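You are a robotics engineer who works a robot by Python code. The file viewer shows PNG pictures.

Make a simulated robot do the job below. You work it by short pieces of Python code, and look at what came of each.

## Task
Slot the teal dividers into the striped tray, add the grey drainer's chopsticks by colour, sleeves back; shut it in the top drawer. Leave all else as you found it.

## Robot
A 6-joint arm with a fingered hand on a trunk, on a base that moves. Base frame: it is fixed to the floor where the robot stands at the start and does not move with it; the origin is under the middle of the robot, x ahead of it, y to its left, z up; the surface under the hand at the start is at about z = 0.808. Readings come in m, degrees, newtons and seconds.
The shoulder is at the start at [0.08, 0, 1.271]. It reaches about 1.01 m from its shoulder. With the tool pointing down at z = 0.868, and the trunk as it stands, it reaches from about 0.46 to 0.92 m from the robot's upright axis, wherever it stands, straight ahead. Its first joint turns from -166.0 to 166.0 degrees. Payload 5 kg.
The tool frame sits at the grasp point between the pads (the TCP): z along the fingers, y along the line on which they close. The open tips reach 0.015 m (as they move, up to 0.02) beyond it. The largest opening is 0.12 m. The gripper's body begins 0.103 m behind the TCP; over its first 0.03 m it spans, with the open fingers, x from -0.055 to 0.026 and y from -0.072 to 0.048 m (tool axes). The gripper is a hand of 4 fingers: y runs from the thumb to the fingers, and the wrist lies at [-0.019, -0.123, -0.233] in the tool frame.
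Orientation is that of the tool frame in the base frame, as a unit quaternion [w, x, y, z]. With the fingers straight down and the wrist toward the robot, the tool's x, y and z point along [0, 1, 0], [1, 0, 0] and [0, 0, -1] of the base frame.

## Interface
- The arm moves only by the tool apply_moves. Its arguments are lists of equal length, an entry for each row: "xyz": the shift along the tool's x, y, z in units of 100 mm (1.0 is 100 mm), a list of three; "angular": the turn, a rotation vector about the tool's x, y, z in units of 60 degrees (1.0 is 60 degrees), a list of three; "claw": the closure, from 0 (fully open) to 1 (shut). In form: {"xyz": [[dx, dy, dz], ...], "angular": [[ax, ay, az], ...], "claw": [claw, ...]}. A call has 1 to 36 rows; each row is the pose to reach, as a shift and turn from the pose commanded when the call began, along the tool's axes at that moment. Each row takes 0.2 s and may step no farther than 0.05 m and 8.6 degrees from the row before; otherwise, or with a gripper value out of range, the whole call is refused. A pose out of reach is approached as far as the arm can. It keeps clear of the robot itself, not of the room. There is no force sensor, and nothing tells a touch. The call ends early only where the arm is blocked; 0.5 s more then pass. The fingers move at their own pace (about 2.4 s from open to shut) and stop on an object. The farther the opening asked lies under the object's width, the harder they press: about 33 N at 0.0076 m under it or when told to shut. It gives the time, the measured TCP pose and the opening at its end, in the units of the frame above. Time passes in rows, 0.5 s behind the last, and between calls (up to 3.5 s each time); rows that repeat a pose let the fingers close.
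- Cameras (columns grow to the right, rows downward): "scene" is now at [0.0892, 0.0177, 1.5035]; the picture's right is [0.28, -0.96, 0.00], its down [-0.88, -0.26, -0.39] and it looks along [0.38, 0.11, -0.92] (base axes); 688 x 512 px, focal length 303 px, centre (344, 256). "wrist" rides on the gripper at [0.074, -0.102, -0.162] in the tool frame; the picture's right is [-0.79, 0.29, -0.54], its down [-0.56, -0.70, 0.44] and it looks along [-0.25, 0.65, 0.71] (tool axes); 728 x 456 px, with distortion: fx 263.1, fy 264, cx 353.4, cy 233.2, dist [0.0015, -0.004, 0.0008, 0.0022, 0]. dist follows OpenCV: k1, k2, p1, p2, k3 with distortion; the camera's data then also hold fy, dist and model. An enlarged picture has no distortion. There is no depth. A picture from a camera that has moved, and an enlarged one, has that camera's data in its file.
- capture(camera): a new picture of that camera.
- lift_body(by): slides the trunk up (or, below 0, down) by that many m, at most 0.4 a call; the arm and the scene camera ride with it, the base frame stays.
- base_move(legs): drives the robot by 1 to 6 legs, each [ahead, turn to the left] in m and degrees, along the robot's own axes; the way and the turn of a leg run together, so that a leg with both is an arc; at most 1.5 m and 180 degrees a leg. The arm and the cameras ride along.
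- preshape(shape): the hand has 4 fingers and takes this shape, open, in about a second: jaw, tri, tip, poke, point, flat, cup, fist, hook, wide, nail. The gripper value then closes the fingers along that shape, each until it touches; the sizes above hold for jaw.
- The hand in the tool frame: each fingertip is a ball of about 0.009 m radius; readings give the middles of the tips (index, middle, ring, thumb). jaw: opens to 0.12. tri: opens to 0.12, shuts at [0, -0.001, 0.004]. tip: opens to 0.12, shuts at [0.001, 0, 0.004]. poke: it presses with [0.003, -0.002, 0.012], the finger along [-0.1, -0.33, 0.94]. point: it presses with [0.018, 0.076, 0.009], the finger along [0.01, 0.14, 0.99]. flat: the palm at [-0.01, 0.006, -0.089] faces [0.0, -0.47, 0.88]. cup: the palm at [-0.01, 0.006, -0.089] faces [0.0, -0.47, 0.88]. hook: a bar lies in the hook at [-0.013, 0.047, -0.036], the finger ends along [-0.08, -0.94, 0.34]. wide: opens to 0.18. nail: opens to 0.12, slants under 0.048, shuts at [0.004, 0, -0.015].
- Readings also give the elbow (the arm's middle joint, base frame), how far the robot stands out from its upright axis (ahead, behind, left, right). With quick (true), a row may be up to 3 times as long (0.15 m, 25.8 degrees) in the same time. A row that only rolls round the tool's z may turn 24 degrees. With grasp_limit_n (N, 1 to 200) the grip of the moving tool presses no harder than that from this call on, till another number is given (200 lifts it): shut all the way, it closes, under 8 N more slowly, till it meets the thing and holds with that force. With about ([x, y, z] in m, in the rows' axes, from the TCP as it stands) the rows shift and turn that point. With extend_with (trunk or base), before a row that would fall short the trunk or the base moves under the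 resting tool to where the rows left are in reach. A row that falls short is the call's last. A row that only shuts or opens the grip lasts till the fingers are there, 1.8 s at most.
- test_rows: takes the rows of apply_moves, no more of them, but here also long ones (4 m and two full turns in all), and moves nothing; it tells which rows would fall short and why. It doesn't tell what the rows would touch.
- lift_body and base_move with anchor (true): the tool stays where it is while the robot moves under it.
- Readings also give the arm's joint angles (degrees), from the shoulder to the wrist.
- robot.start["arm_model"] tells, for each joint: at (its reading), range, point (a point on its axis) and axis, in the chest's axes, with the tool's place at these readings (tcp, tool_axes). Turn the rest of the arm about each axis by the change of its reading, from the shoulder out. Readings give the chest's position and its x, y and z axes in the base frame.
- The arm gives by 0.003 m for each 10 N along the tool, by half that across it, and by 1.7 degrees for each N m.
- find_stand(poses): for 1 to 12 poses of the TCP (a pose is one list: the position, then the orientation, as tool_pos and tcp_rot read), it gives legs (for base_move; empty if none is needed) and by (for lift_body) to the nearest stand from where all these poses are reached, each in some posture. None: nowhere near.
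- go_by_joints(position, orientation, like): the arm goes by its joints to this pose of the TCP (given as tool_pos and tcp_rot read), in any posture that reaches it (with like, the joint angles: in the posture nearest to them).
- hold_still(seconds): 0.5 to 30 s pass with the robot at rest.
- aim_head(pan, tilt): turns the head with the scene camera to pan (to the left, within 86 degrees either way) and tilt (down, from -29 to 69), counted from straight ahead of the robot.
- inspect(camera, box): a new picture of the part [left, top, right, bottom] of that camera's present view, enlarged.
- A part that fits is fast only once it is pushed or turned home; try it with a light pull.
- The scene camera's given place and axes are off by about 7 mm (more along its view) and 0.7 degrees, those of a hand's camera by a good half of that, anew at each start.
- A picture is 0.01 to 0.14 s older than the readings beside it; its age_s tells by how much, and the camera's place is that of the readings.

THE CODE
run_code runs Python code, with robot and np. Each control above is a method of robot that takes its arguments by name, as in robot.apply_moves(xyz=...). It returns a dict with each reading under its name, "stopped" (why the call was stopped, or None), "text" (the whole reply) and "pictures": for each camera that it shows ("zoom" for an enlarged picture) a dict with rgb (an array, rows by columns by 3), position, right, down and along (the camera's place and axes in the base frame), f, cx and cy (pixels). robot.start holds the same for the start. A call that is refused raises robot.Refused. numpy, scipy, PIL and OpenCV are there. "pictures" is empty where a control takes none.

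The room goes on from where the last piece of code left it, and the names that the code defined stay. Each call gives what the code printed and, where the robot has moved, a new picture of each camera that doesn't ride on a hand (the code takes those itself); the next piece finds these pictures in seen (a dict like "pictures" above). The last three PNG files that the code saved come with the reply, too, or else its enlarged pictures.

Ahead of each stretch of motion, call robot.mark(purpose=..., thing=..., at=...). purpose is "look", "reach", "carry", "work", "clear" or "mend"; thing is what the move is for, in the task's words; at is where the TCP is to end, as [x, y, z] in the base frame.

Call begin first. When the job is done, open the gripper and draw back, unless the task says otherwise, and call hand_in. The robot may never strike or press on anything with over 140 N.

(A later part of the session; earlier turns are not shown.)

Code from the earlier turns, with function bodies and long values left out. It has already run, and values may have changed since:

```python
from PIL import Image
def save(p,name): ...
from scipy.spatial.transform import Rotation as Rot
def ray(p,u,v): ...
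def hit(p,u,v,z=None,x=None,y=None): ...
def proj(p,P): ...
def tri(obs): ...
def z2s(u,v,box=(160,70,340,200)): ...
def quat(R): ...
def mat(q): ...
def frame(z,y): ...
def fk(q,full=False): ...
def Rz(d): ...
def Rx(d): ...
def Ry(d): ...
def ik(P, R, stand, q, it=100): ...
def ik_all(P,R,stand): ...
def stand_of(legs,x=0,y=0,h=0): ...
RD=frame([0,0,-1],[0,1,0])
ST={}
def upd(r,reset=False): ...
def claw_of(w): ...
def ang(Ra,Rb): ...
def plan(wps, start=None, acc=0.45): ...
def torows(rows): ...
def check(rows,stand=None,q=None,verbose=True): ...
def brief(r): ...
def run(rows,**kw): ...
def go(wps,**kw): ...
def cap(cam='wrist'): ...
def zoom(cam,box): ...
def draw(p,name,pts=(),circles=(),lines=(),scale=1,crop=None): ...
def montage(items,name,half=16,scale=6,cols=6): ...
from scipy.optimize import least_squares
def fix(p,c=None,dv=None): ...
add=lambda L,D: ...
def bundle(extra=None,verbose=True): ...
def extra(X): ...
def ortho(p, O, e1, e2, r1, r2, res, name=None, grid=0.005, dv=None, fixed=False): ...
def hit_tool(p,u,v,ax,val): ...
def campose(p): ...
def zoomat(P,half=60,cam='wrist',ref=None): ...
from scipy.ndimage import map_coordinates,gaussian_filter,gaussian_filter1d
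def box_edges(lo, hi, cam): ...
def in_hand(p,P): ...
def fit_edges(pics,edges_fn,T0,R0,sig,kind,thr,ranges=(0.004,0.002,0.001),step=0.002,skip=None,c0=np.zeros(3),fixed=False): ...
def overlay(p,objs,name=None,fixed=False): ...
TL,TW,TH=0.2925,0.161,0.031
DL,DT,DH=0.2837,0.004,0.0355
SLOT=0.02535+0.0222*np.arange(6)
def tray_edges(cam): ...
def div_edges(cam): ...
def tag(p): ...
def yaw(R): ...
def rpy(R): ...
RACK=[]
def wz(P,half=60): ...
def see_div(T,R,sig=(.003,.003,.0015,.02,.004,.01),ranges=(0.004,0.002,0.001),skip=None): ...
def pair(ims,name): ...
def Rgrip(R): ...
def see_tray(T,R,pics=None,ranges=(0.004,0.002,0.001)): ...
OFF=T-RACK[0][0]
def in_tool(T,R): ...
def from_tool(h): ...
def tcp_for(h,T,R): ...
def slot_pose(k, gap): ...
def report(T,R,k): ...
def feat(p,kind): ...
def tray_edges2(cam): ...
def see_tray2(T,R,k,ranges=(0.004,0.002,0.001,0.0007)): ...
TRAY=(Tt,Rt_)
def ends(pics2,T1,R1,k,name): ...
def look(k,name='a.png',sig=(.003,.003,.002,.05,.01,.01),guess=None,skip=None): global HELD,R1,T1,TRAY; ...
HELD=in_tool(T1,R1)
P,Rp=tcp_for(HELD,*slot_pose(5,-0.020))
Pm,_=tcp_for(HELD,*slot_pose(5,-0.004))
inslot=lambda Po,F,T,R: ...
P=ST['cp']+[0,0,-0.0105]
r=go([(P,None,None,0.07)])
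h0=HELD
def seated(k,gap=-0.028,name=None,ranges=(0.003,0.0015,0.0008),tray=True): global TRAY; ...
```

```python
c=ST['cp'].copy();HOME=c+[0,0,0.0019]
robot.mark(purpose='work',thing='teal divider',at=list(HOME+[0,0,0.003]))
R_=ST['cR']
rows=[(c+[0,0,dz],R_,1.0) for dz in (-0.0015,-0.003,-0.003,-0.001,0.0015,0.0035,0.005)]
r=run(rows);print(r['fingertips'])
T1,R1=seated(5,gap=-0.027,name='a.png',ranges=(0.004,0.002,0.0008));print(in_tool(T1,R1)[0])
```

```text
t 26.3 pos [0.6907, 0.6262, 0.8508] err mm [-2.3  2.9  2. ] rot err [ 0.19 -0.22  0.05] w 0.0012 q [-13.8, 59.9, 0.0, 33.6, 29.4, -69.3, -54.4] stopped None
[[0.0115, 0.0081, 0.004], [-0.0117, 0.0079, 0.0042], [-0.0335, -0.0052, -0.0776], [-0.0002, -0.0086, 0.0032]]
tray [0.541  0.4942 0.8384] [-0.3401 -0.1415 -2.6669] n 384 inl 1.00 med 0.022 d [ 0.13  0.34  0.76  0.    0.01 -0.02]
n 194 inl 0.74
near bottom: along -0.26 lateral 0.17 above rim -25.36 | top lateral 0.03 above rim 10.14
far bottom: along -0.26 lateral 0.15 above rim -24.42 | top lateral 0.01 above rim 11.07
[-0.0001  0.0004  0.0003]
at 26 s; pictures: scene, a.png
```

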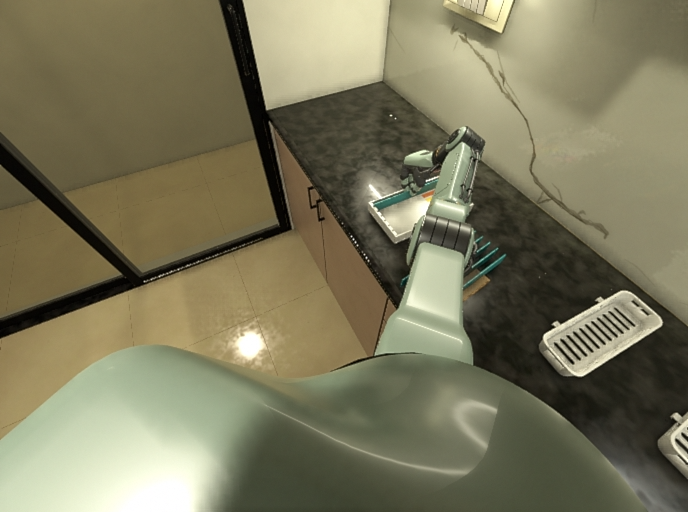

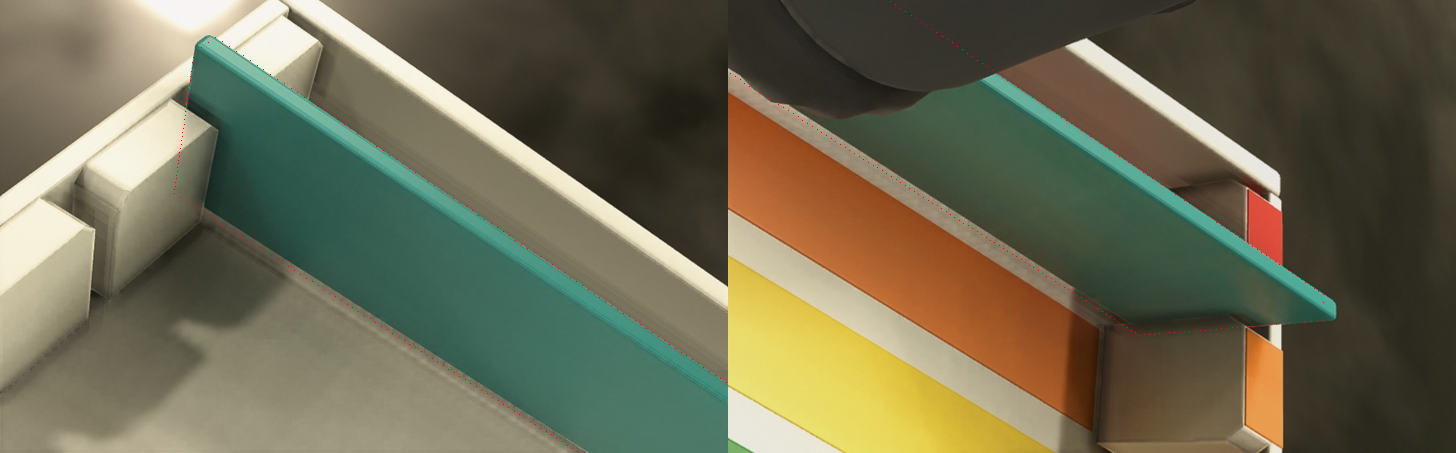

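```python
c=ST['cp'].copy();HOME=c+[0,0,-0.0035];R_=ST['cR']
robot.mark(purpose='work',thing='teal divider',at=list(HOME))
r=run([(HOME+[0,0,dz],R_,1.0) for dz in (0.0,-0.003,-0.006,-0.009,-0.009)],grasp_limit_n=30);print(r['fingertips'])
T1,R1=seated(5,gap=-0.028,name='a.png',ranges=(0.004,0.002,0.0008)) if False else (None,None)
Tt,Rt_,_=see_tray2(TRAY[0]+[0,0,-0.005],TRAY[1],5,ranges=(0.006,0.003,0.001,0.0007));TR0=TRAY;TRAY=(Tt,Rt_)
T1,R1=seated(5,name='a.png',tray=False);print(in_tool(T1,R1)[0]);TRAY=TR0
r=run([(HOME+[0,0,dz],R_,1.0) for dz in (-0.005,-0.001,0.002,0.004)]);print(r['fingertips'])
T1,R1=seated(5,gap=-0.027,name='b.png',ranges=(0.004,0.002,0.0008));print(in_tool(T1,R1)[0])
```

```text
t 27.4 pos [0.6924, 0.627, 0.8461] err mm [-0.6  3.7  9.8] rot err [ 0.53 -0.11  0.05] w 0.0 q [-13.8, 61.0, 0.0, 30.1, 30.0, -67.1, -55.8] stopped None
[[0.011, 0.0084, 0.0044], [-0.0085, 0.0069, 0.005], [-0.0335, -0.0052, -0.0776], [0.0009, -0.0079, 0.0023]]
tray [0.539  0.4935 0.8313] [-0.5063 -0.0441 -2.6492] n 351 inl 1.00 med 0.026 d [-2.01 -0.76 -2.53 -0.17  0.1   0.02]
n 218 inl 0.65
near bottom: along -0.48 lateral 0.15 above rim -28.24 | top lateral 0.05 above rim 7.26
far bottom: along -0.48 lateral 0.13 above rim -28.67 | top lateral 0.03 above rim 6.83
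[ 0.002  -0.0003 -0.001 ]
t 28.7 pos [0.6912, 0.6267, 0.851] err mm [-1.8  3.4  1.7] rot err [ 0.19  0.01 -0.07] w 0.0 q [-13.8, 60.2, 0.0, 33.1, 29.4, -69.2, -54.6] stopped None
[[0.011, 0.0084, 0.0044], [-0.0085, 0.0069, 0.005], [-0.0335, -0.0052, -0.0776], [0.0009, -0.0079, 0.0023]]
tray [0.54   0.4932 0.8387] [-0.3209 -0.152  -2.6397] n 375 inl 1.00 med 0.021 d [-1.03 -1.02  0.41  0.02 -0.01  0.03]
n 227 inl 0.91
near bottom: along -0.54 lateral 0.38 above rim -22.89 | top lateral 0.07 above rim 12.61
far bottom: along -0.54 lateral 0.37 above rim -24.24 | top lateral 0.06 above rim 11.26
[ 0.001  -0.0005 -0.001 ]
at 29 s; pictures: scene, a.png, b.png
```

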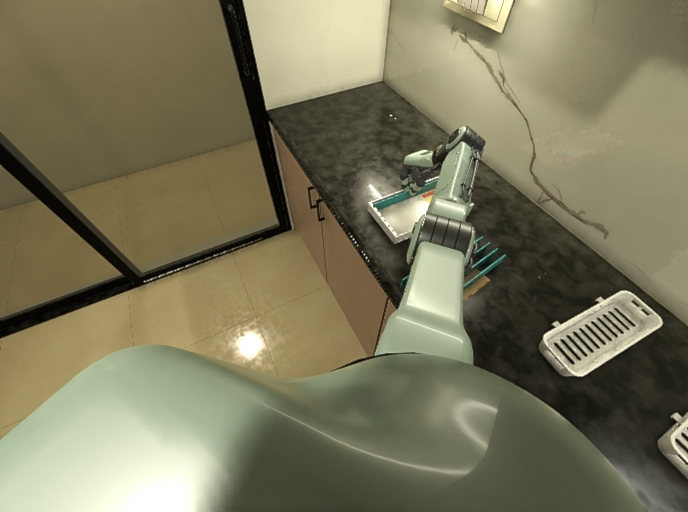

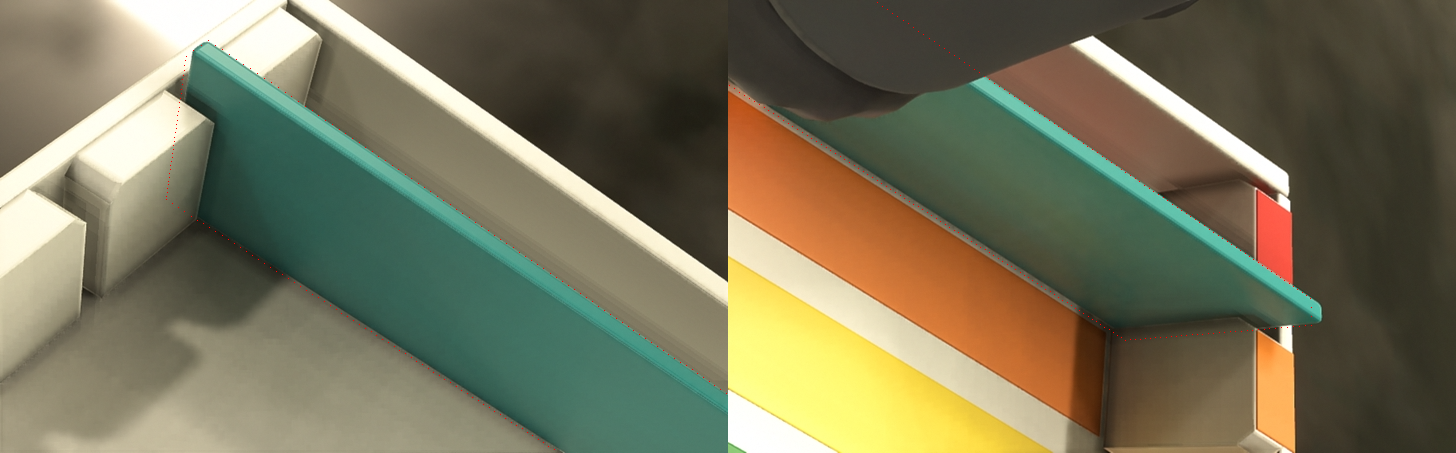

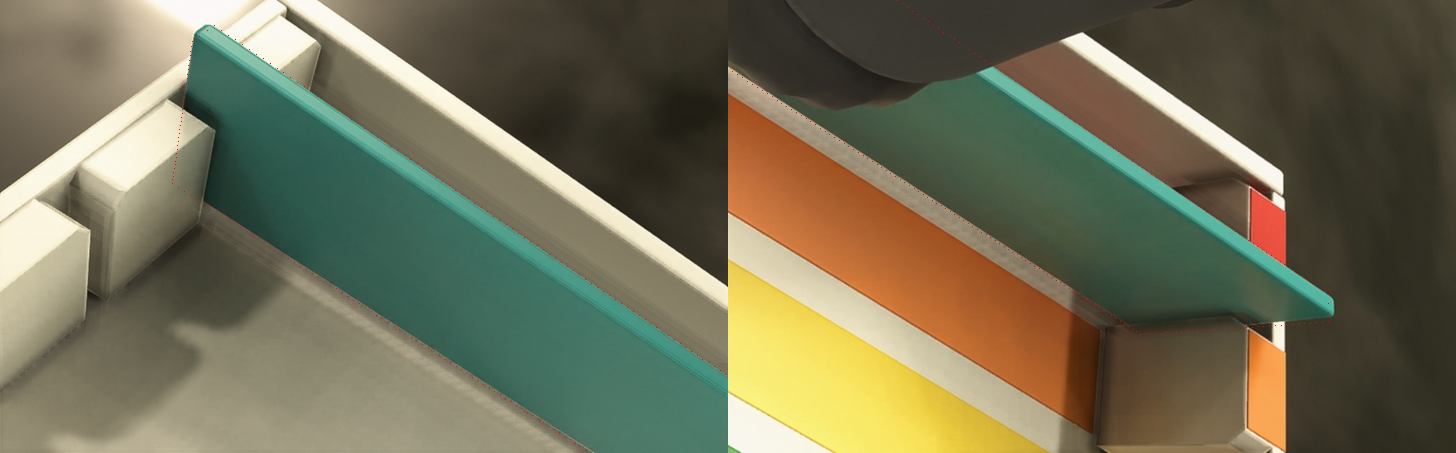

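```python
WOP=claw_of(0.0105)
c=ST['cp'].copy();R_=ST['cR'];yv=R_[:,1]
robot.mark(purpose='clear',thing='teal divider',at=list(c+[0,0,0.02]))
a=c+[0,0,-0.003]
r=run([(a,R_,1.0),(a-yv*0.0007,R_,WOP),(a-yv*0.0015,R_,WOP),(a-yv*0.0015,R_,WOP)],grasp_limit_n=15);print(r['fingertips'])
T1,R1=seated(5,gap=-0.028,name='a.png')
T,R=RACK[1][0]+OFF,Rz(5.7)
robot.mark(purpose='reach',thing='teal divider',at=list(T))
c=ST['cp'].copy()
go([(c+[0,0,0.015],None,None,0.3),(c+[-0.008,-0.02,0.028],None,None,0.7),(T+[0.004,0.012,0.026],Rgrip(R),None,1),(T+[0,0,0.018],Rgrip(R),None,0.4)])
T,R,pics=see_div(T,R);pair([overlay(p,[(T,R,div_edges,(255,0,0))]) for p in pics],'b.png');print(ST['r']['fingertips'])
```

```text
t 30.4 pos [0.6899, 0.6263, 0.848] err mm [-3.   4.5  1.7] rot err [ 0.19  0.01 -0.07] w 0.0116 q [-13.8, 60.0, 0.0, 33.0, 29.5, -68.9, -54.7] stopped None
[[0.0124, 0.0133, 0.0041], [-0.0081, 0.0137, 0.003], [-0.0335, -0.0052, -0.0776], [0.0005, -0.0141, 0.0029]]
tray [0.5403 0.4931 0.8383] [-0.3282 -0.1615 -2.5912] n 377 inl 1.00 med 0.020 d [ 0.28  0.07 -0.4  -0.01 -0.01  0.05]
n 168 inl 0.82
near bottom: along -0.82 lateral -0.09 above rim -28.44 | top lateral 0.00 above rim 7.06
far bottom: along -0.82 lateral -0.09 above rim -28.71 | top lateral -0.00 above rim 6.79
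t 32.6 pos [0.6077, 0.3811, 0.8667] err mm [-1.4  1.8  0.8] rot err [ 0.35 -0.1   0.03] w 0.0116 q [2.1, 28.9, 0.0, 96.4, 37.5, -108.0, -55.2] stopped None
div [0.6089 0.3801 0.8486] [ 1.3008 -0.0453  5.9573] n 157 inl 0.97 d [-0.05  0.77  0.62  1.3  -0.04  0.26]
[[0.0105, 0.014, 0.0044], [-0.0108, 0.0148, 0.0049], [-0.0333, -0.0087, -0.0656], [-0.0002, -0.0161, 0.0027]]
at 33 s; pictures: scene, a.png, b.png
```

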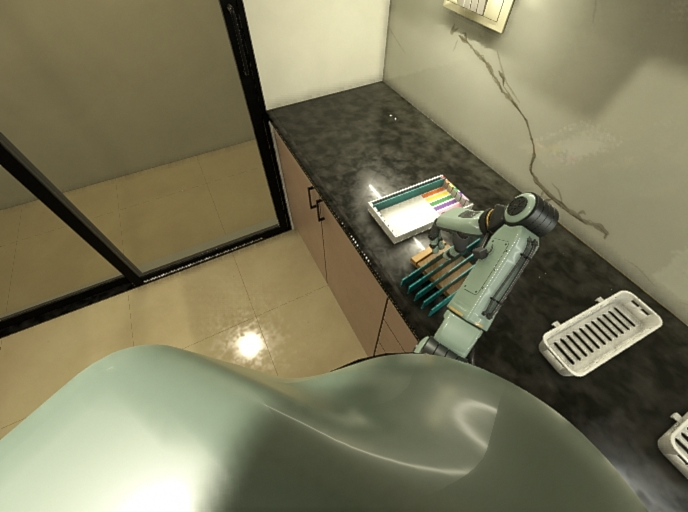

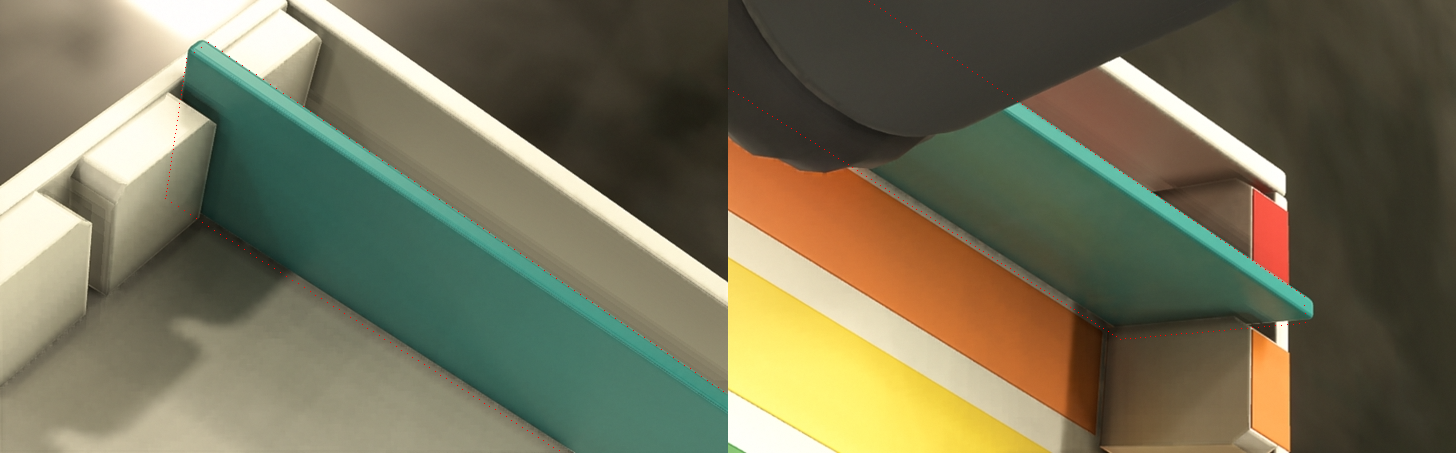

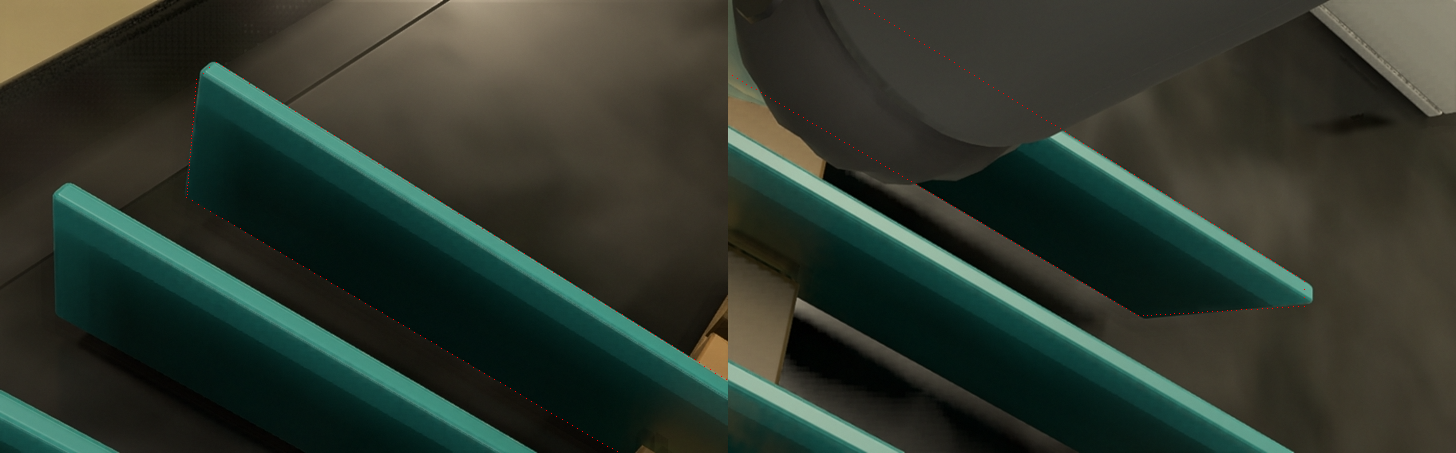

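```python
HNOM=(np.array([0.0,0.0003,0.0]),RD.T@Rz(-1.0))
def take_div(T,R,k):
    global HELD
    Rg=Rz(1.0)@Rgrip(R);G=T+[0,0,-0.0003];yv=Rg[:,1]
    robot.mark(purpose='reach',thing='teal divider',at=list(G))
    rows=plan([(G+yv*0.002+[0,0,0.008],Rg,None,0.3),(G+yv*0.002,Rg,None,0.12)])
    rows+=[(G+yv*0.001,Rg,1.0),(G,Rg,1.0),(G,Rg,1.0)]
    r=run(rows,grasp_limit_n=15);print(r['fingertips'])
    HELD=HNOM
    P,Rp=tcp_for(HELD,*slot_pose(k,0.004))
    robot.mark(purpose='carry',thing='teal divider',at=list(P))
    c=ST['cp'].copy();zt=P[2]+0.006
    r=go([(c+[0,0,0.018],None,None,0.3),([c[0]+0.003,c[1]+0.012,zt],None,None,0.6),([P[0]-0.005,P[1]-0.02,zt],Rp,None,1),(P,Rp,None,0.3)])
    return look(k)
TRAY=(TRAY[0],Rz(yaw(TRAY[1])))
_=take_div(T,R,4)
```

```text
t 34.8 pos [0.6065, 0.3826, 0.8488] err mm [-2.4  2.5  0.5] rot err [0.11 0.12 0.04] w 0.0 q [1.9, 28.5, 0.0, 94.1, 37.2, -106.7, -57.5] stopped None
[[0.0119, 0.0067, 0.0051], [-0.0113, 0.0072, 0.0048], [-0.0328, -0.0077, -0.071], [0.0, -0.0097, 0.0027]]
t 37.3 pos [0.6899, 0.6038, 0.8776] err mm [-1.7  3.6 -0.2] rot err [ 0.11 -0.    0.22] w 0.0 q [-12.4, 56.4, 0.0, 45.8, 28.6, -78.3, -50.9] stopped None
div [0.6904 0.6006 0.8808] [-2.1521 -0.0275 -2.6603] n 106 inl 0.92 d [-1.22 -0.04  2.99 -2.15 -0.03 -0.07]
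tray [0.5408 0.4944 0.839 ] [-0.0853 -0.0894 -2.7142] n 414 inl 1.00 med 0.021 d [ 0.57  1.01  0.76 -0.09 -0.09 -0.12]
near bottom: along -1.83 lateral -2.53 above rim 6.46 | top lateral -1.25 above rim 41.93
far bottom: along -1.83 lateral -2.26 above rim 6.15 | top lateral -0.98 above rim 41.63
at 37 s; pictures: scene, a.png
```

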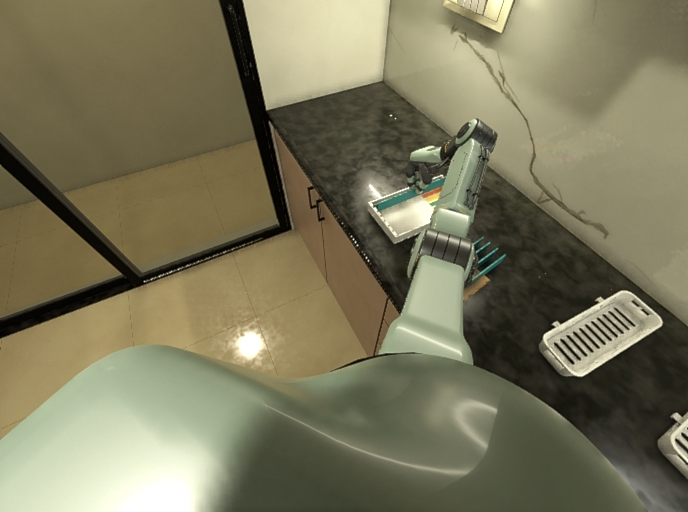

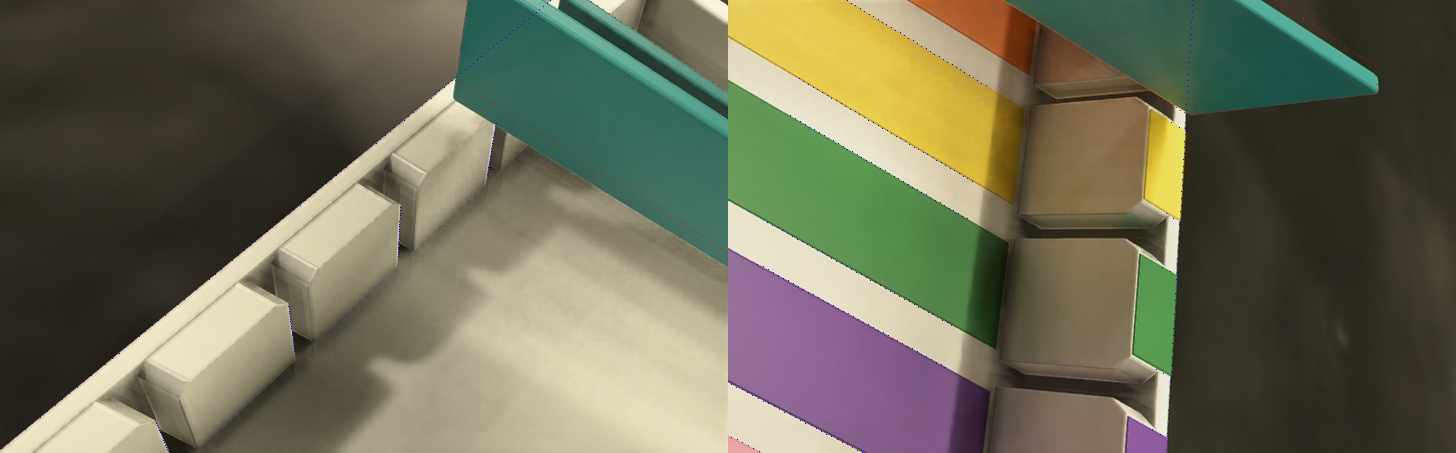

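```python
def see_div(T,R,sig=(.003,.003,.0015,.02,.004,.01),ranges=(0.004,0.002,0.001),skip=None):
    pics=[wz(T+R@[-0.115,0,-0.015],75),wz(T+R@[0.11,0,-0.015],62)]
    sk=lambda Po,F,T,R:((Po[:,2]>-0.0005)&(Po[:,1]>DT/2-1e-4)&(Po[:,0]<DL/2-0.015))|(skip(Po,F,T,R) if skip else False)
    T2,R2,info=fit_edges(pics,div_edges,T,R,sig,'teal',2.0,ranges=ranges[:2],skip=sk,step=0.001)
    T2,R2,info=fit_edges(pics,div_edges,T2,R2,sig,'teal',2.0,ranges=(0.0008,0.0005),skip=skip,step=0.001)
    print('div',T2,rpy(R2),'n',info['n'],'inl %.2f med %.3f'%(info['inl'],info['med']),'shift',((T2-T)*1000).round(1));return T2,R2,pics
HELD=HNOM
pics,pics2=look(4)
pair([overlay(p,[(T1,R1,div_edges,(255,0,0))]) for p in pics],'a.png')
```

```text
div [0.6917 0.5998 0.8799] [-2.631  -0.1909 -2.0283] n 208 inl 1.00 med 0.046 shift [ 0.1 -0.7  2.1]
tray [0.5407 0.4945 0.8388] [-0.1122 -0.1256 -2.724 ] n 404 inl 1.00 med 0.019 d [-0.04  0.02 -0.06 -0.03 -0.04 -0.01]
near bottom: along -0.27 lateral -5.13 above rim 5.38 | top lateral -3.57 above rim 40.84
far bottom: along -0.30 lateral -1.69 above rim 5.71 | top lateral -0.13 above rim 41.17
at 37 s; pictures: a.png
```

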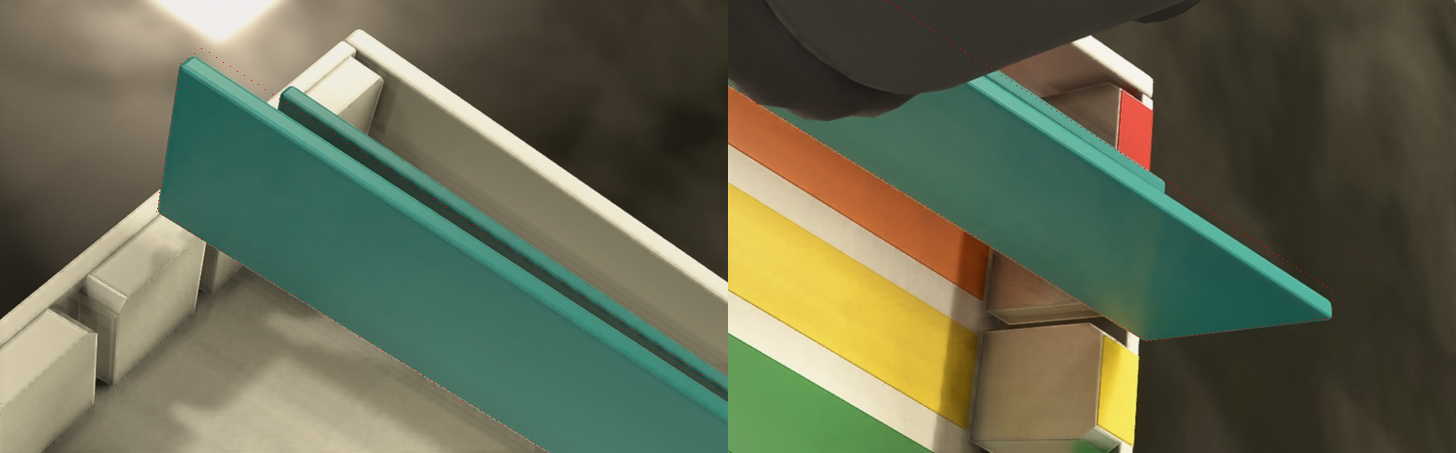

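```python
import inspect as _insp
def fit_edges(pics,edges_fn,T0,R0,sig,kind,thr,ranges=(0.004,0.002,0.001),step=0.002,skip=None,c0=np.zeros(3),fixed=False):
    Fs=[p if fixed else fix(p) for p in pics];x=np.zeros(6);sig=np.array(sig,float)
    def pose(x):
        R=R0@Rot.from_rotvec(x[3:]).as_matrix();return T0+R0@x[:3]+R0@c0-R@c0,R
    for rg in ranges:
        T,R=pose(x);M=[]
        for p,F in zip(pics,Fs):
            cam=R.T@(F['position']-T);pts=[];H,Wd=p['rgb'].shape[:2]
            for e in edges_fn(cam):
                A,B,n=e[:3];kd=e[3] if len(e)>3 else kind;f=feat(p,kd)
                L=np.linalg.norm(B-A);mg=min(0.0015,L/4)
                Po=A+np.linspace(mg/L,1-mg/L,max(2,int(L/step)))[:,None]*(B-A);Pw=T+Po@R.T
                ok=((Pw-F['position'])@F['along']>0.03)
                if p.get('cam')!='s': ok&=~in_hand(F,Pw)
                if skip: ok&=~skip(Po,F,T,R)
                uv=proj(F,Pw);t=proj(F,Pw+R@(B-A)/L*1e-3)-uv;t/=np.linalg.norm(t,axis=1)[:,None];nn=np.stack([-t[:,1],t[:,0]],1)
                nn*=np.sign(((proj(F,Pw+R@n*1e-3)-uv)*nn).sum(1))[:,None]
                for k in np.where(ok)[0]:
                    px=F['f']/((Pw[k]-F['position'])@F['along']);h=max(3,rg*px)
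                    if not(h+3<uv[k,0]<Wd-h-3 and h+3<uv[k,1]<H-h-3): continue
                    s=np.arange(-h-2,h+2.01,0.25);pr=np.mean([map_coordinates(f,[uv[k,1]+s*nn[k,1]+o*t[k,1],uv[k,0]+s*nn[k,0]+o*t[k,0]],order=1) for o in (-1.5,0,1.5)],0)
                    g=gaussian_filter1d(pr,3,order=1)*4;j=8+np.argmax(g[8:-8])
                    if g[j]<thr or j in (8,len(g)-9): continue
                    pts.append((Po[k],uv[k]+s[j]*nn[k],nn[k],px))
            if pts: M.append((F,*[np.array(z) for z in zip(*pts)]))
        sc=max(0.0003,rg/2.5)
        def res(x):
            T,R=pose(x);r=np.concatenate([((proj(F,T+Po@R.T)-uv)*nn).sum(1)/px/sc for F,Po,uv,nn,px in M])
            r=np.sign(r)*np.sqrt(np.log1p(r*r))*sc/0.0003
            return np.r_[r*0.5,x/sig]
        s=least_squares(res,x,x_scale=1e-3);x=s.x
    T,R=pose(x);rr=np.concatenate([((proj(F,T+Po@R.T)-uv)*nn).sum(1)/px for F,Po,uv,nn,px in M])
    info=dict(n=len(rr),med=np.median(np.abs(rr))*1000,inl=float(np.mean(np.abs(rr)<0.0004)),x=np.r_[x[:3]*1000,np.degrees(x[3:])],M=M,cov=np.linalg.inv(s.jac.T@s.jac))
    return T,R,info
def see_div(T,R,sig=(.003,.003,.0015,.02,.004,.01),ranges=(0.004,0.002,0.001,0.0006),skip=None,behind=False):
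    pics=[wz(T+R@[-0.115,0,-0.015],75),wz(T+R@[0.11,0,-0.015],62)]
    sk=lambda Po,F,T,R:((Po[:,2]>-0.0005)&(Po[:,0]>-DL/2+0.013)&(Po[:,0]<DL/2-0.028)&behind)|(skip(Po,F,T,R) if skip else False)
    T2,R2,info=fit_edges(pics,div_edges,T,R,sig,'teal',2.0,ranges=ranges,skip=sk,step=0.001)
    print('div',T2,rpy(R2),'n',info['n'],'inl %.2f med %.3f'%(info['inl'],info['med']),'shift',((T2-T)*1000).round(1));return T2,R2,pics
def look(k,name='a.png',sig=(.003,.003,.002,.05,.01,.01),guess=None,skip=None):
    global HELD,TRAY,T1,R1
    T1,R1,pics=see_div(*(guess or from_tool(HELD)),sig=sig,skip=skip,behind=True)
    Tt,Rt_,pics2=see_tray2(*TRAY,k);TRAY=(Tt,Rt_);HELD=in_tool(T1,R1);report(T1,R1,k)
    if name: pair([overlay(p,[(T1,R1,div_edges,(255,0,0)),(Tt,Rt_,tray_edges2,(0,0,255))]) for p in pics],name)
    return pics,pics2
HELD=HNOM
pics,pics2=look(4)
```

```text
div [0.6916 0.599  0.8785] [-0.2258 -0.1618 -2.0375] n 223 inl 0.95 med 0.053 shift [ 0.1 -1.5  0.7]
tray [0.5407 0.4945 0.8388] [-0.1237 -0.1441 -2.7287] n 404 inl 1.00 med 0.018 d [-0.03  0.01 -0.03 -0.01 -0.02 -0.  ]
near bottom: along -0.33 lateral -4.42 above rim 4.10 | top lateral -4.36 above rim 39.60
far bottom: along -0.35 lateral -1.00 above rim 4.20 | top lateral -0.93 above rim 39.70
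at 37 s; pictures: a.png
```

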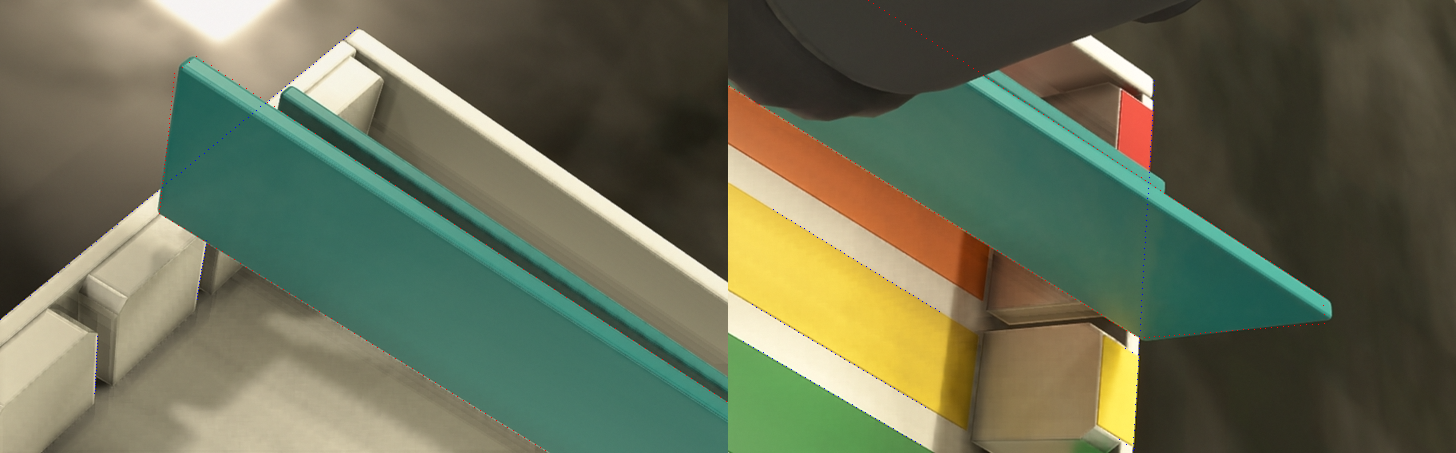

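```python
def insert(k):
    Pa,Rp=tcp_for(HELD,*slot_pose(k,0.002));Pb,_=tcp_for(HELD,*slot_pose(k,-0.003));P,_=tcp_for(HELD,*slot_pose(k,-0.0185))
    robot.mark(purpose='work',thing='teal divider',at=list(P))
    rows=plan([(Pa,Rp,None,0.1)])+plan([(Pb,Rp,None,0.05),(P,Rp,None,0.15)],start=(Pa,Rp,1.0))
    r=run(rows);T2,R2=seated(k,gap=-0.0185,name='a.png');print('in tool',in_tool(T2,R2)[0]-HELD[0])
insert(4)
```

```text
t 38.8 pos [0.69, 0.6068, 0.8607] err mm [-2.1  4.   5.5] rot err [ 0.23 -0.36  0.22] w 0.0 q [-12.6, 56.5, 0.0, 42.2, 28.7, -74.6, -52.2] stopped None
tray [0.5384 0.4949 0.8356] [-0.1872  0.0533 -3.0251] n 358 inl 0.99 med 0.024 d [-1.87 -0.42 -3.77 -0.06  0.2  -0.3 ]
n 137 inl 0.95
near bottom: along 2.01 lateral 0.10 above rim -26.97 | top lateral 0.02 above rim 8.42
far bottom: along 1.11 lateral 0.09 above rim -4.30 | top lateral 0.01 above rim 31.09
in tool [ 0.0029 -0.0004  0.0011]
at 39 s; pictures: scene, a.png
```

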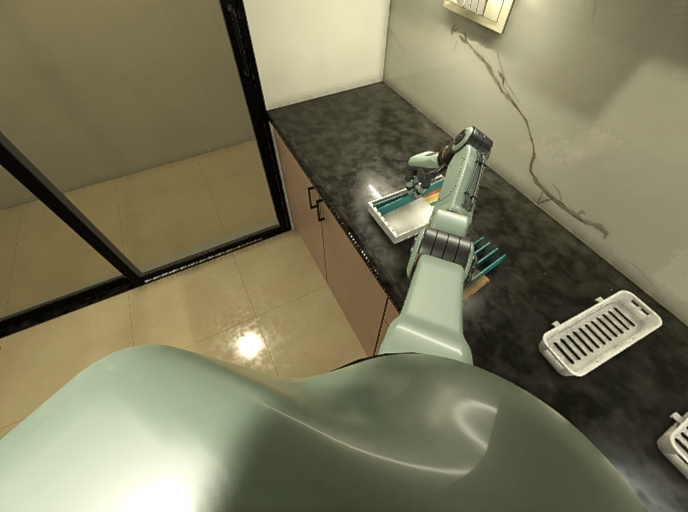

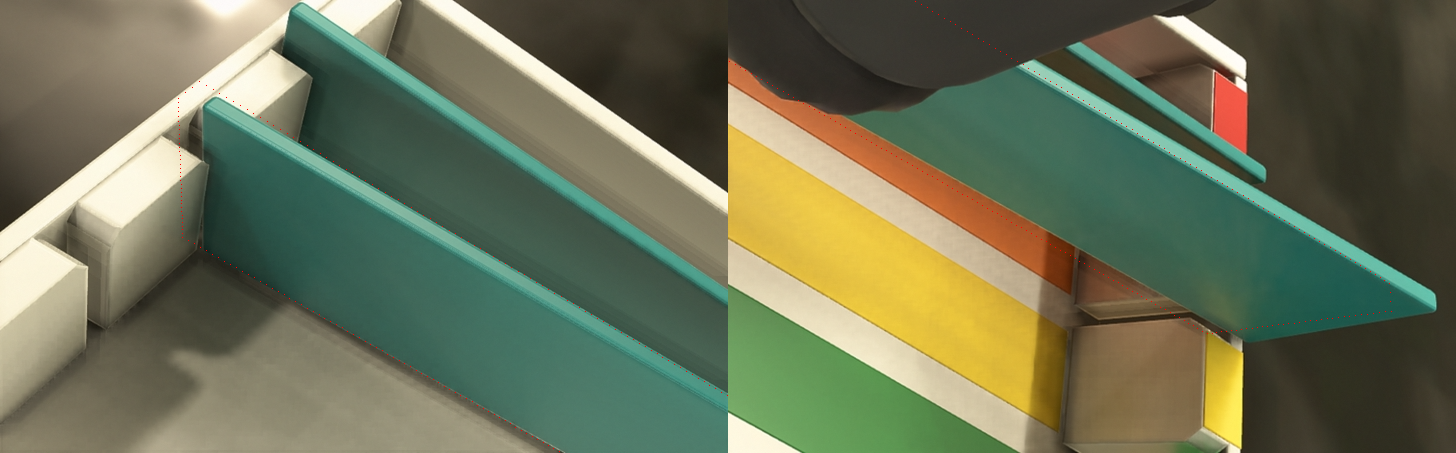

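```python
Tt,Rt_=TRAY
Rg=Rt_@Ry(-5.6);Tg=Tt+Rt_@[TL/2+0.003,SLOT[4],-0.014+DH]
sk=lambda Po,F,T,R:(Po[:,0]<-DL/2+0.012)&(Po[:,2]<-0.008)
T1,R1,pics=see_div(Tg,Rg,sig=(.005,.001,.004,.02,.02,.003),ranges=(0.005,0.003,0.0015,0.0007),skip=sk)
report(T1,R1,4);print(Rt_.T@(T1+R1@[-DL/2,0,0]-Tt),in_tool(T1,R1)[0])
pair([overlay(p,[(T1,R1,div_edges,(255,0,0))]) for p in pics],'a.png')
pair([Image.fromarray(wz(Tt+Rt_@[0.006,SLOT[4],-0.005],30)['rgb']),Image.fromarray(wz(Tt+Rt_@[TL-0.003,SLOT[4],0],25)['rgb'])],'b.png')
```

```text
div [0.6923 0.6015 0.8563] [ 0.0584 -5.6052 -3.0518] n 301 inl 0.98 med 0.023 shift [-1.2  0.4 -0.3]
near bottom: along 5.95 lateral 0.58 above rim -28.12 | top lateral 0.43 above rim 7.21
far bottom: along 4.57 lateral 0.35 above rim -0.15 | top lateral 0.20 above rim 35.18
[0.0068 0.1146 0.0072] [-0.0002 -0.0013 -0.0011]
at 39 s; pictures: a.png, b.png
```

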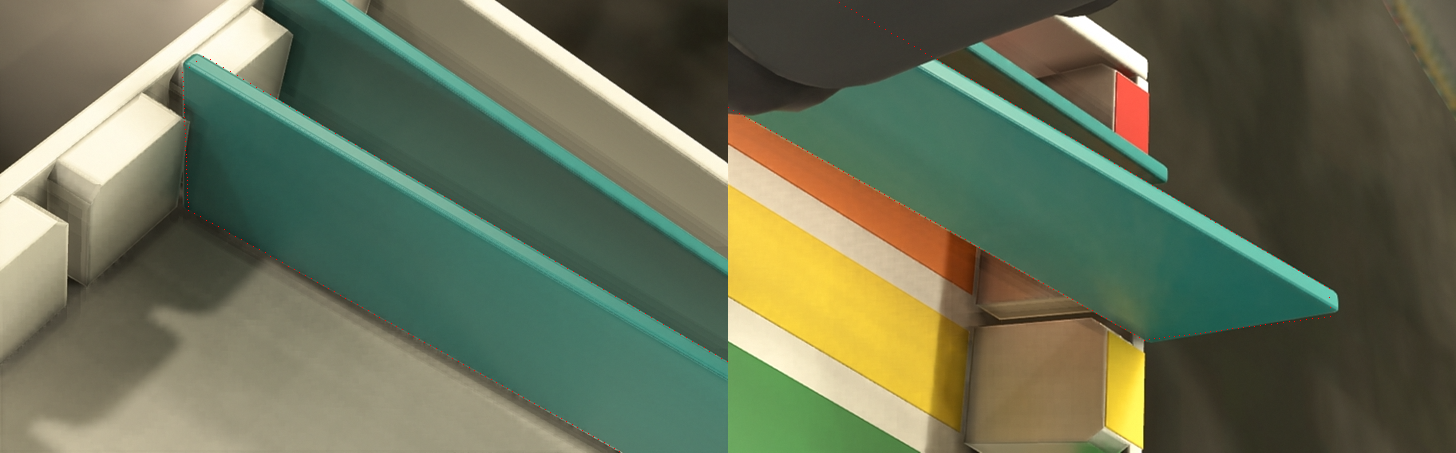

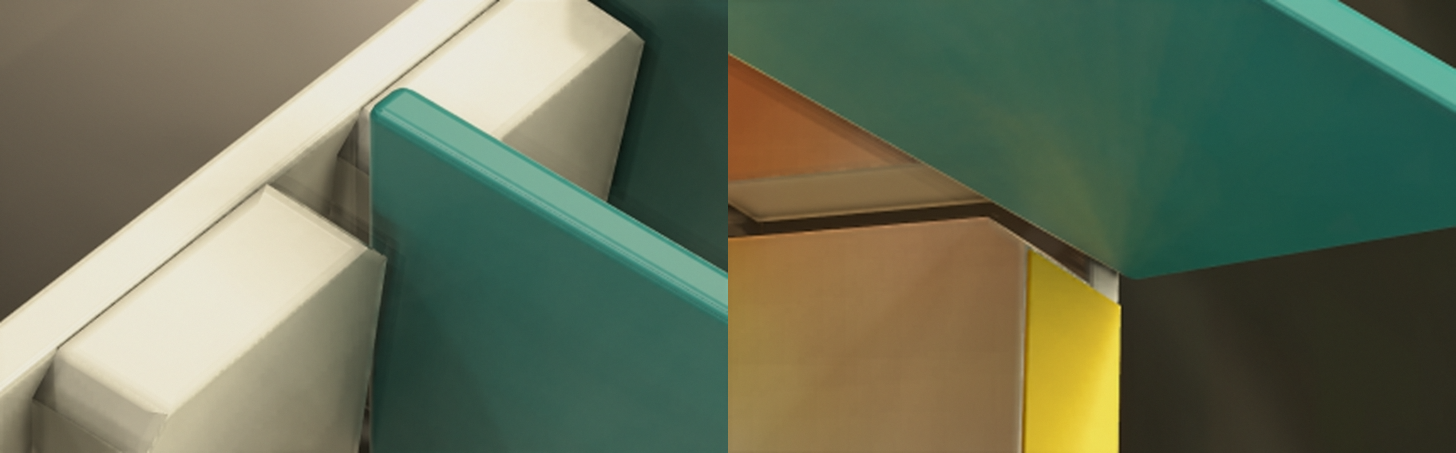

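```python
c=ST['cp'].copy();ex=Rt_[:,0]
robot.mark(purpose='mend',thing='teal divider',at=list(c+[0,0,0.006]-ex*0.002))
HELD=in_tool(T1,R1)
go([(c+[0,0,0.006]-ex*0.002,None,None,0.06)])
TRAY=(np.array([0.5405,0.4945,0.8388]),Rz(-2.8))
Tt,Rt_,_=see_tray2(*TRAY,4);TRAY=(Tt,Rt_)
T1,R1,pics=see_div(*from_tool(HELD),sig=(.005,.001,.004,.02,.03,.003),ranges=(0.005,0.003,0.0015,0.0007),skip=sk)
report(T1,R1,4);print(Rt_.T@(T1+R1@[-DL/2,0,0]-Tt),in_tool(T1,R1)[0])
pair([overlay(p,[(T1,R1,div_edges,(255,0,0))]) for p in pics],'a.png')
```

```text
t 39.7 pos [0.6883, 0.6058, 0.8612] err mm [-1.8  2.9  0. ] rot err [ 0.24 -0.25  0.22] w 0.0 q [-12.7, 55.9, 0.0, 44.1, 28.5, -75.8, -51.4] stopped None
tray [0.5394 0.4954 0.839 ] [-0.0685  0.0455 -2.991 ] n 392 inl 1.00 med 0.020 d [-0.92  0.31  0.03 -0.07  0.05 -0.19]
div [0.6906 0.6015 0.8621] [ 0.2196 -4.6269 -3.2175] n 299 inl 0.98 med 0.027 shift [ 0.3 -0.1 -0.2]
near bottom: along 2.58 lateral 0.47 above rim -23.65 | top lateral 0.30 above rim 11.73
far bottom: along 1.63 lateral -0.67 above rim -0.54 | top lateral -0.84 above rim 34.84
[0.0041 0.1145 0.0117] [-0.0005 -0.0014 -0.0009]
at 40 s; pictures: scene, a.png
```

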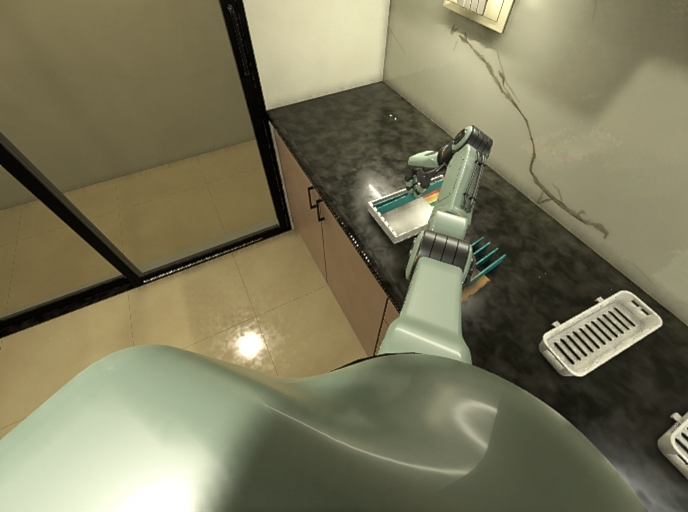

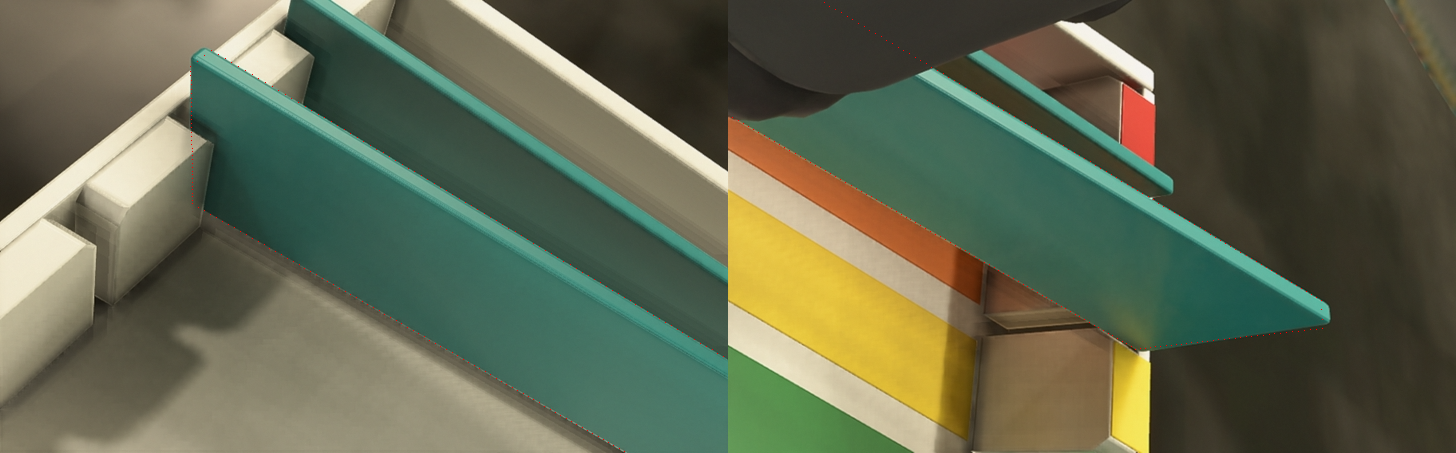

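```python
def tilt_pose(k,along,gap,th):
    T,R=TRAY;Rd=R@Ry(-th);nb=T+R@[TL/2-DL/2+along,SLOT[k],gap]
    return nb+Rd@[DL/2,0,DH],Rd
HELD=in_tool(T1,R1)
Pa,Ra=tcp_for(HELD,*tilt_pose(4,0.0008,-0.022,4.6))
Pb,Rb=tcp_for(HELD,*tilt_pose(4,0.0002,-0.022,3.4))
robot.mark(purpose='mend',thing='teal divider',at=list(Pb))
run(plan([(Pa,Ra,None,0.05)])+plan([(Pb,Rb,None,0.08)],start=(Pa,Ra,1.0)))
def relook(k,name='a.png'):
    global TRAY,T1,R1,HELD
    Tt,Rt_,_=see_tray2(*TRAY,k);TRAY=(Tt,Rt_)
    sk=lambda Po,F,T,R:(np.abs(Po[:,0])>DL/2-0.014)&((T+Po@R.T)[:,2]<Tt[2]+0.004)
    T1,R1,pics=see_div(*from_tool(HELD),sig=(.005,.001,.004,.02,.03,.003),ranges=(0.005,0.003,0.0015,0.0007),skip=sk)
    report(T1,R1,k);HELD=in_tool(T1,R1)
    pair([overlay(p,[(T1,R1,div_edges,(255,0,0))]) for p in pics],name)
relook(4)
```

```text
t 40.8 pos [0.6886, 0.6054, 0.8598] err mm [-0.2  2.1  0.1] rot err [ 0.14 -0.04  0.12] w 0.0 q [-12.5, 57.0, 0.0, 41.4, 29.5, -75.5, -51.7] stopped None
tray [0.5389 0.4938 0.8402] [-0.1764 -0.0488 -2.6457] n 387 inl 1.00 med 0.021 d [-0.89 -0.7   1.21 -0.11 -0.09  0.35]
div [0.6884 0.6025 0.8597] [-0.3231 -0.5604 -2.8964] n 268 inl 1.00 med 0.036 shift [-0.8  0.6 -1. ]
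near bottom: along -1.54 lateral 1.76 above rim -17.03 | top lateral 1.85 above rim 18.46
far bottom: along -1.56 lateral 0.51 above rim -14.50 | top lateral 0.60 above rim 20.99
at 41 s; pictures: scene, a.png
```

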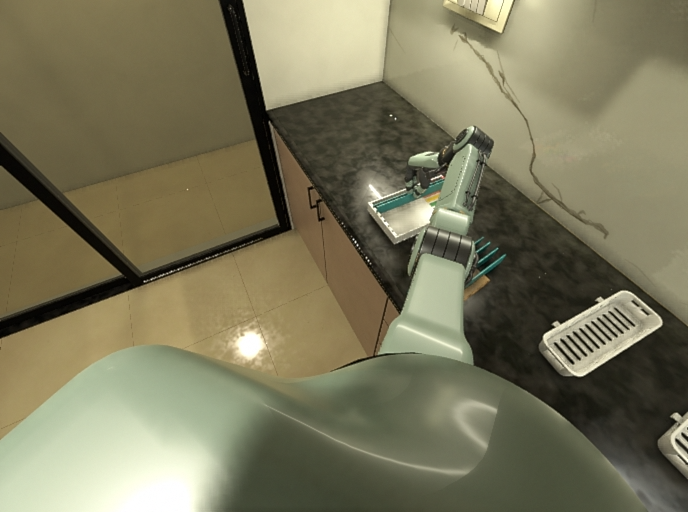

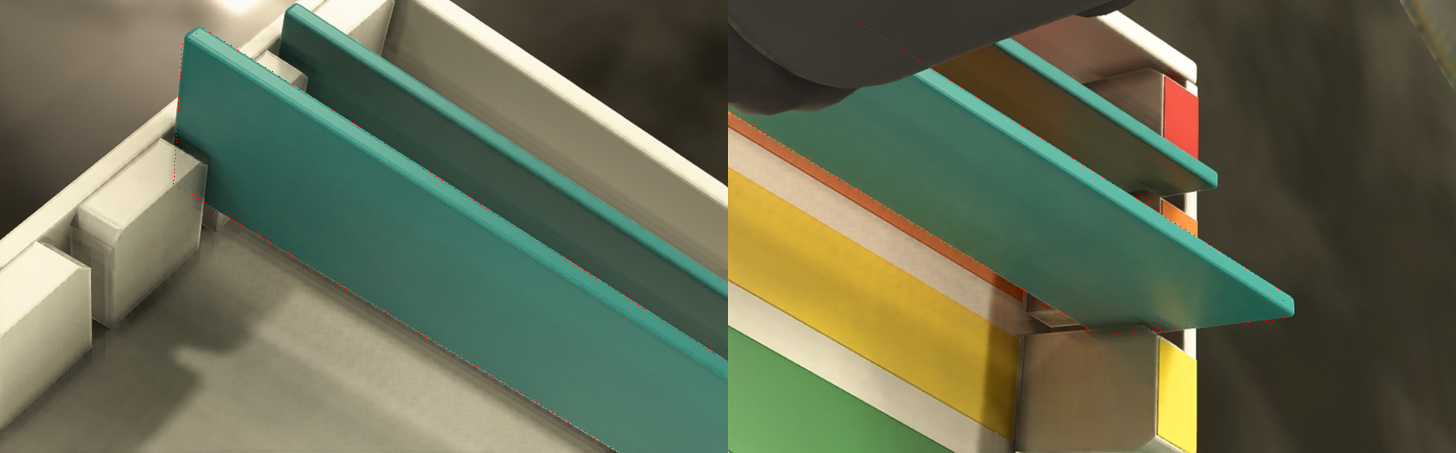

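```python
def release(k,pre=()):
    c=ST['cp'].copy() if not pre else pre[-1][0];R_=ST['cR'] if not pre else pre[-1][1];yv=R_[:,1]
    robot.mark(purpose='clear',thing='teal divider',at=list(c))
    r=run(list(pre)+[(c-yv*0.0007,R_,WOP),(c-yv*0.0015,R_,WOP),(c-yv*0.0015,R_,WOP)])
    return seated(k,gap=-0.028,name='a.png')
c=ST['cp'].copy()
_=release(4,pre=plan([(c+[0.0007,0,-0.003],Rz(0)@Rot.from_rotvec(TRAY[1][:,1]*np.radians(0.5)).as_matrix()@ST['cR'],None,0.08)]))
```

```text
t 42.9 pos [0.6887, 0.6042, 0.8578] err mm [-0.7  2.4  1.1] rot err [ 0.24 -0.2   0.12] w 0.0104 q [-12.3, 57.4, 0.0, 40.1, 29.8, -75.2, -52.1] stopped None
tray [0.5385 0.4946 0.8389] [-0.208  -0.0092 -2.6545] n 380 inl 1.00 med 0.015 d [-0.39  0.76 -1.41 -0.03  0.04 -0.01]
n 225 inl 0.64
near bottom: along -1.46 lateral 0.08 above rim -28.66 | top lateral 0.02 above rim 6.84
far bottom: along -1.46 lateral 0.05 above rim -29.27 | top lateral -0.00 above rim 6.23
at 43 s; pictures: scene, a.png
```

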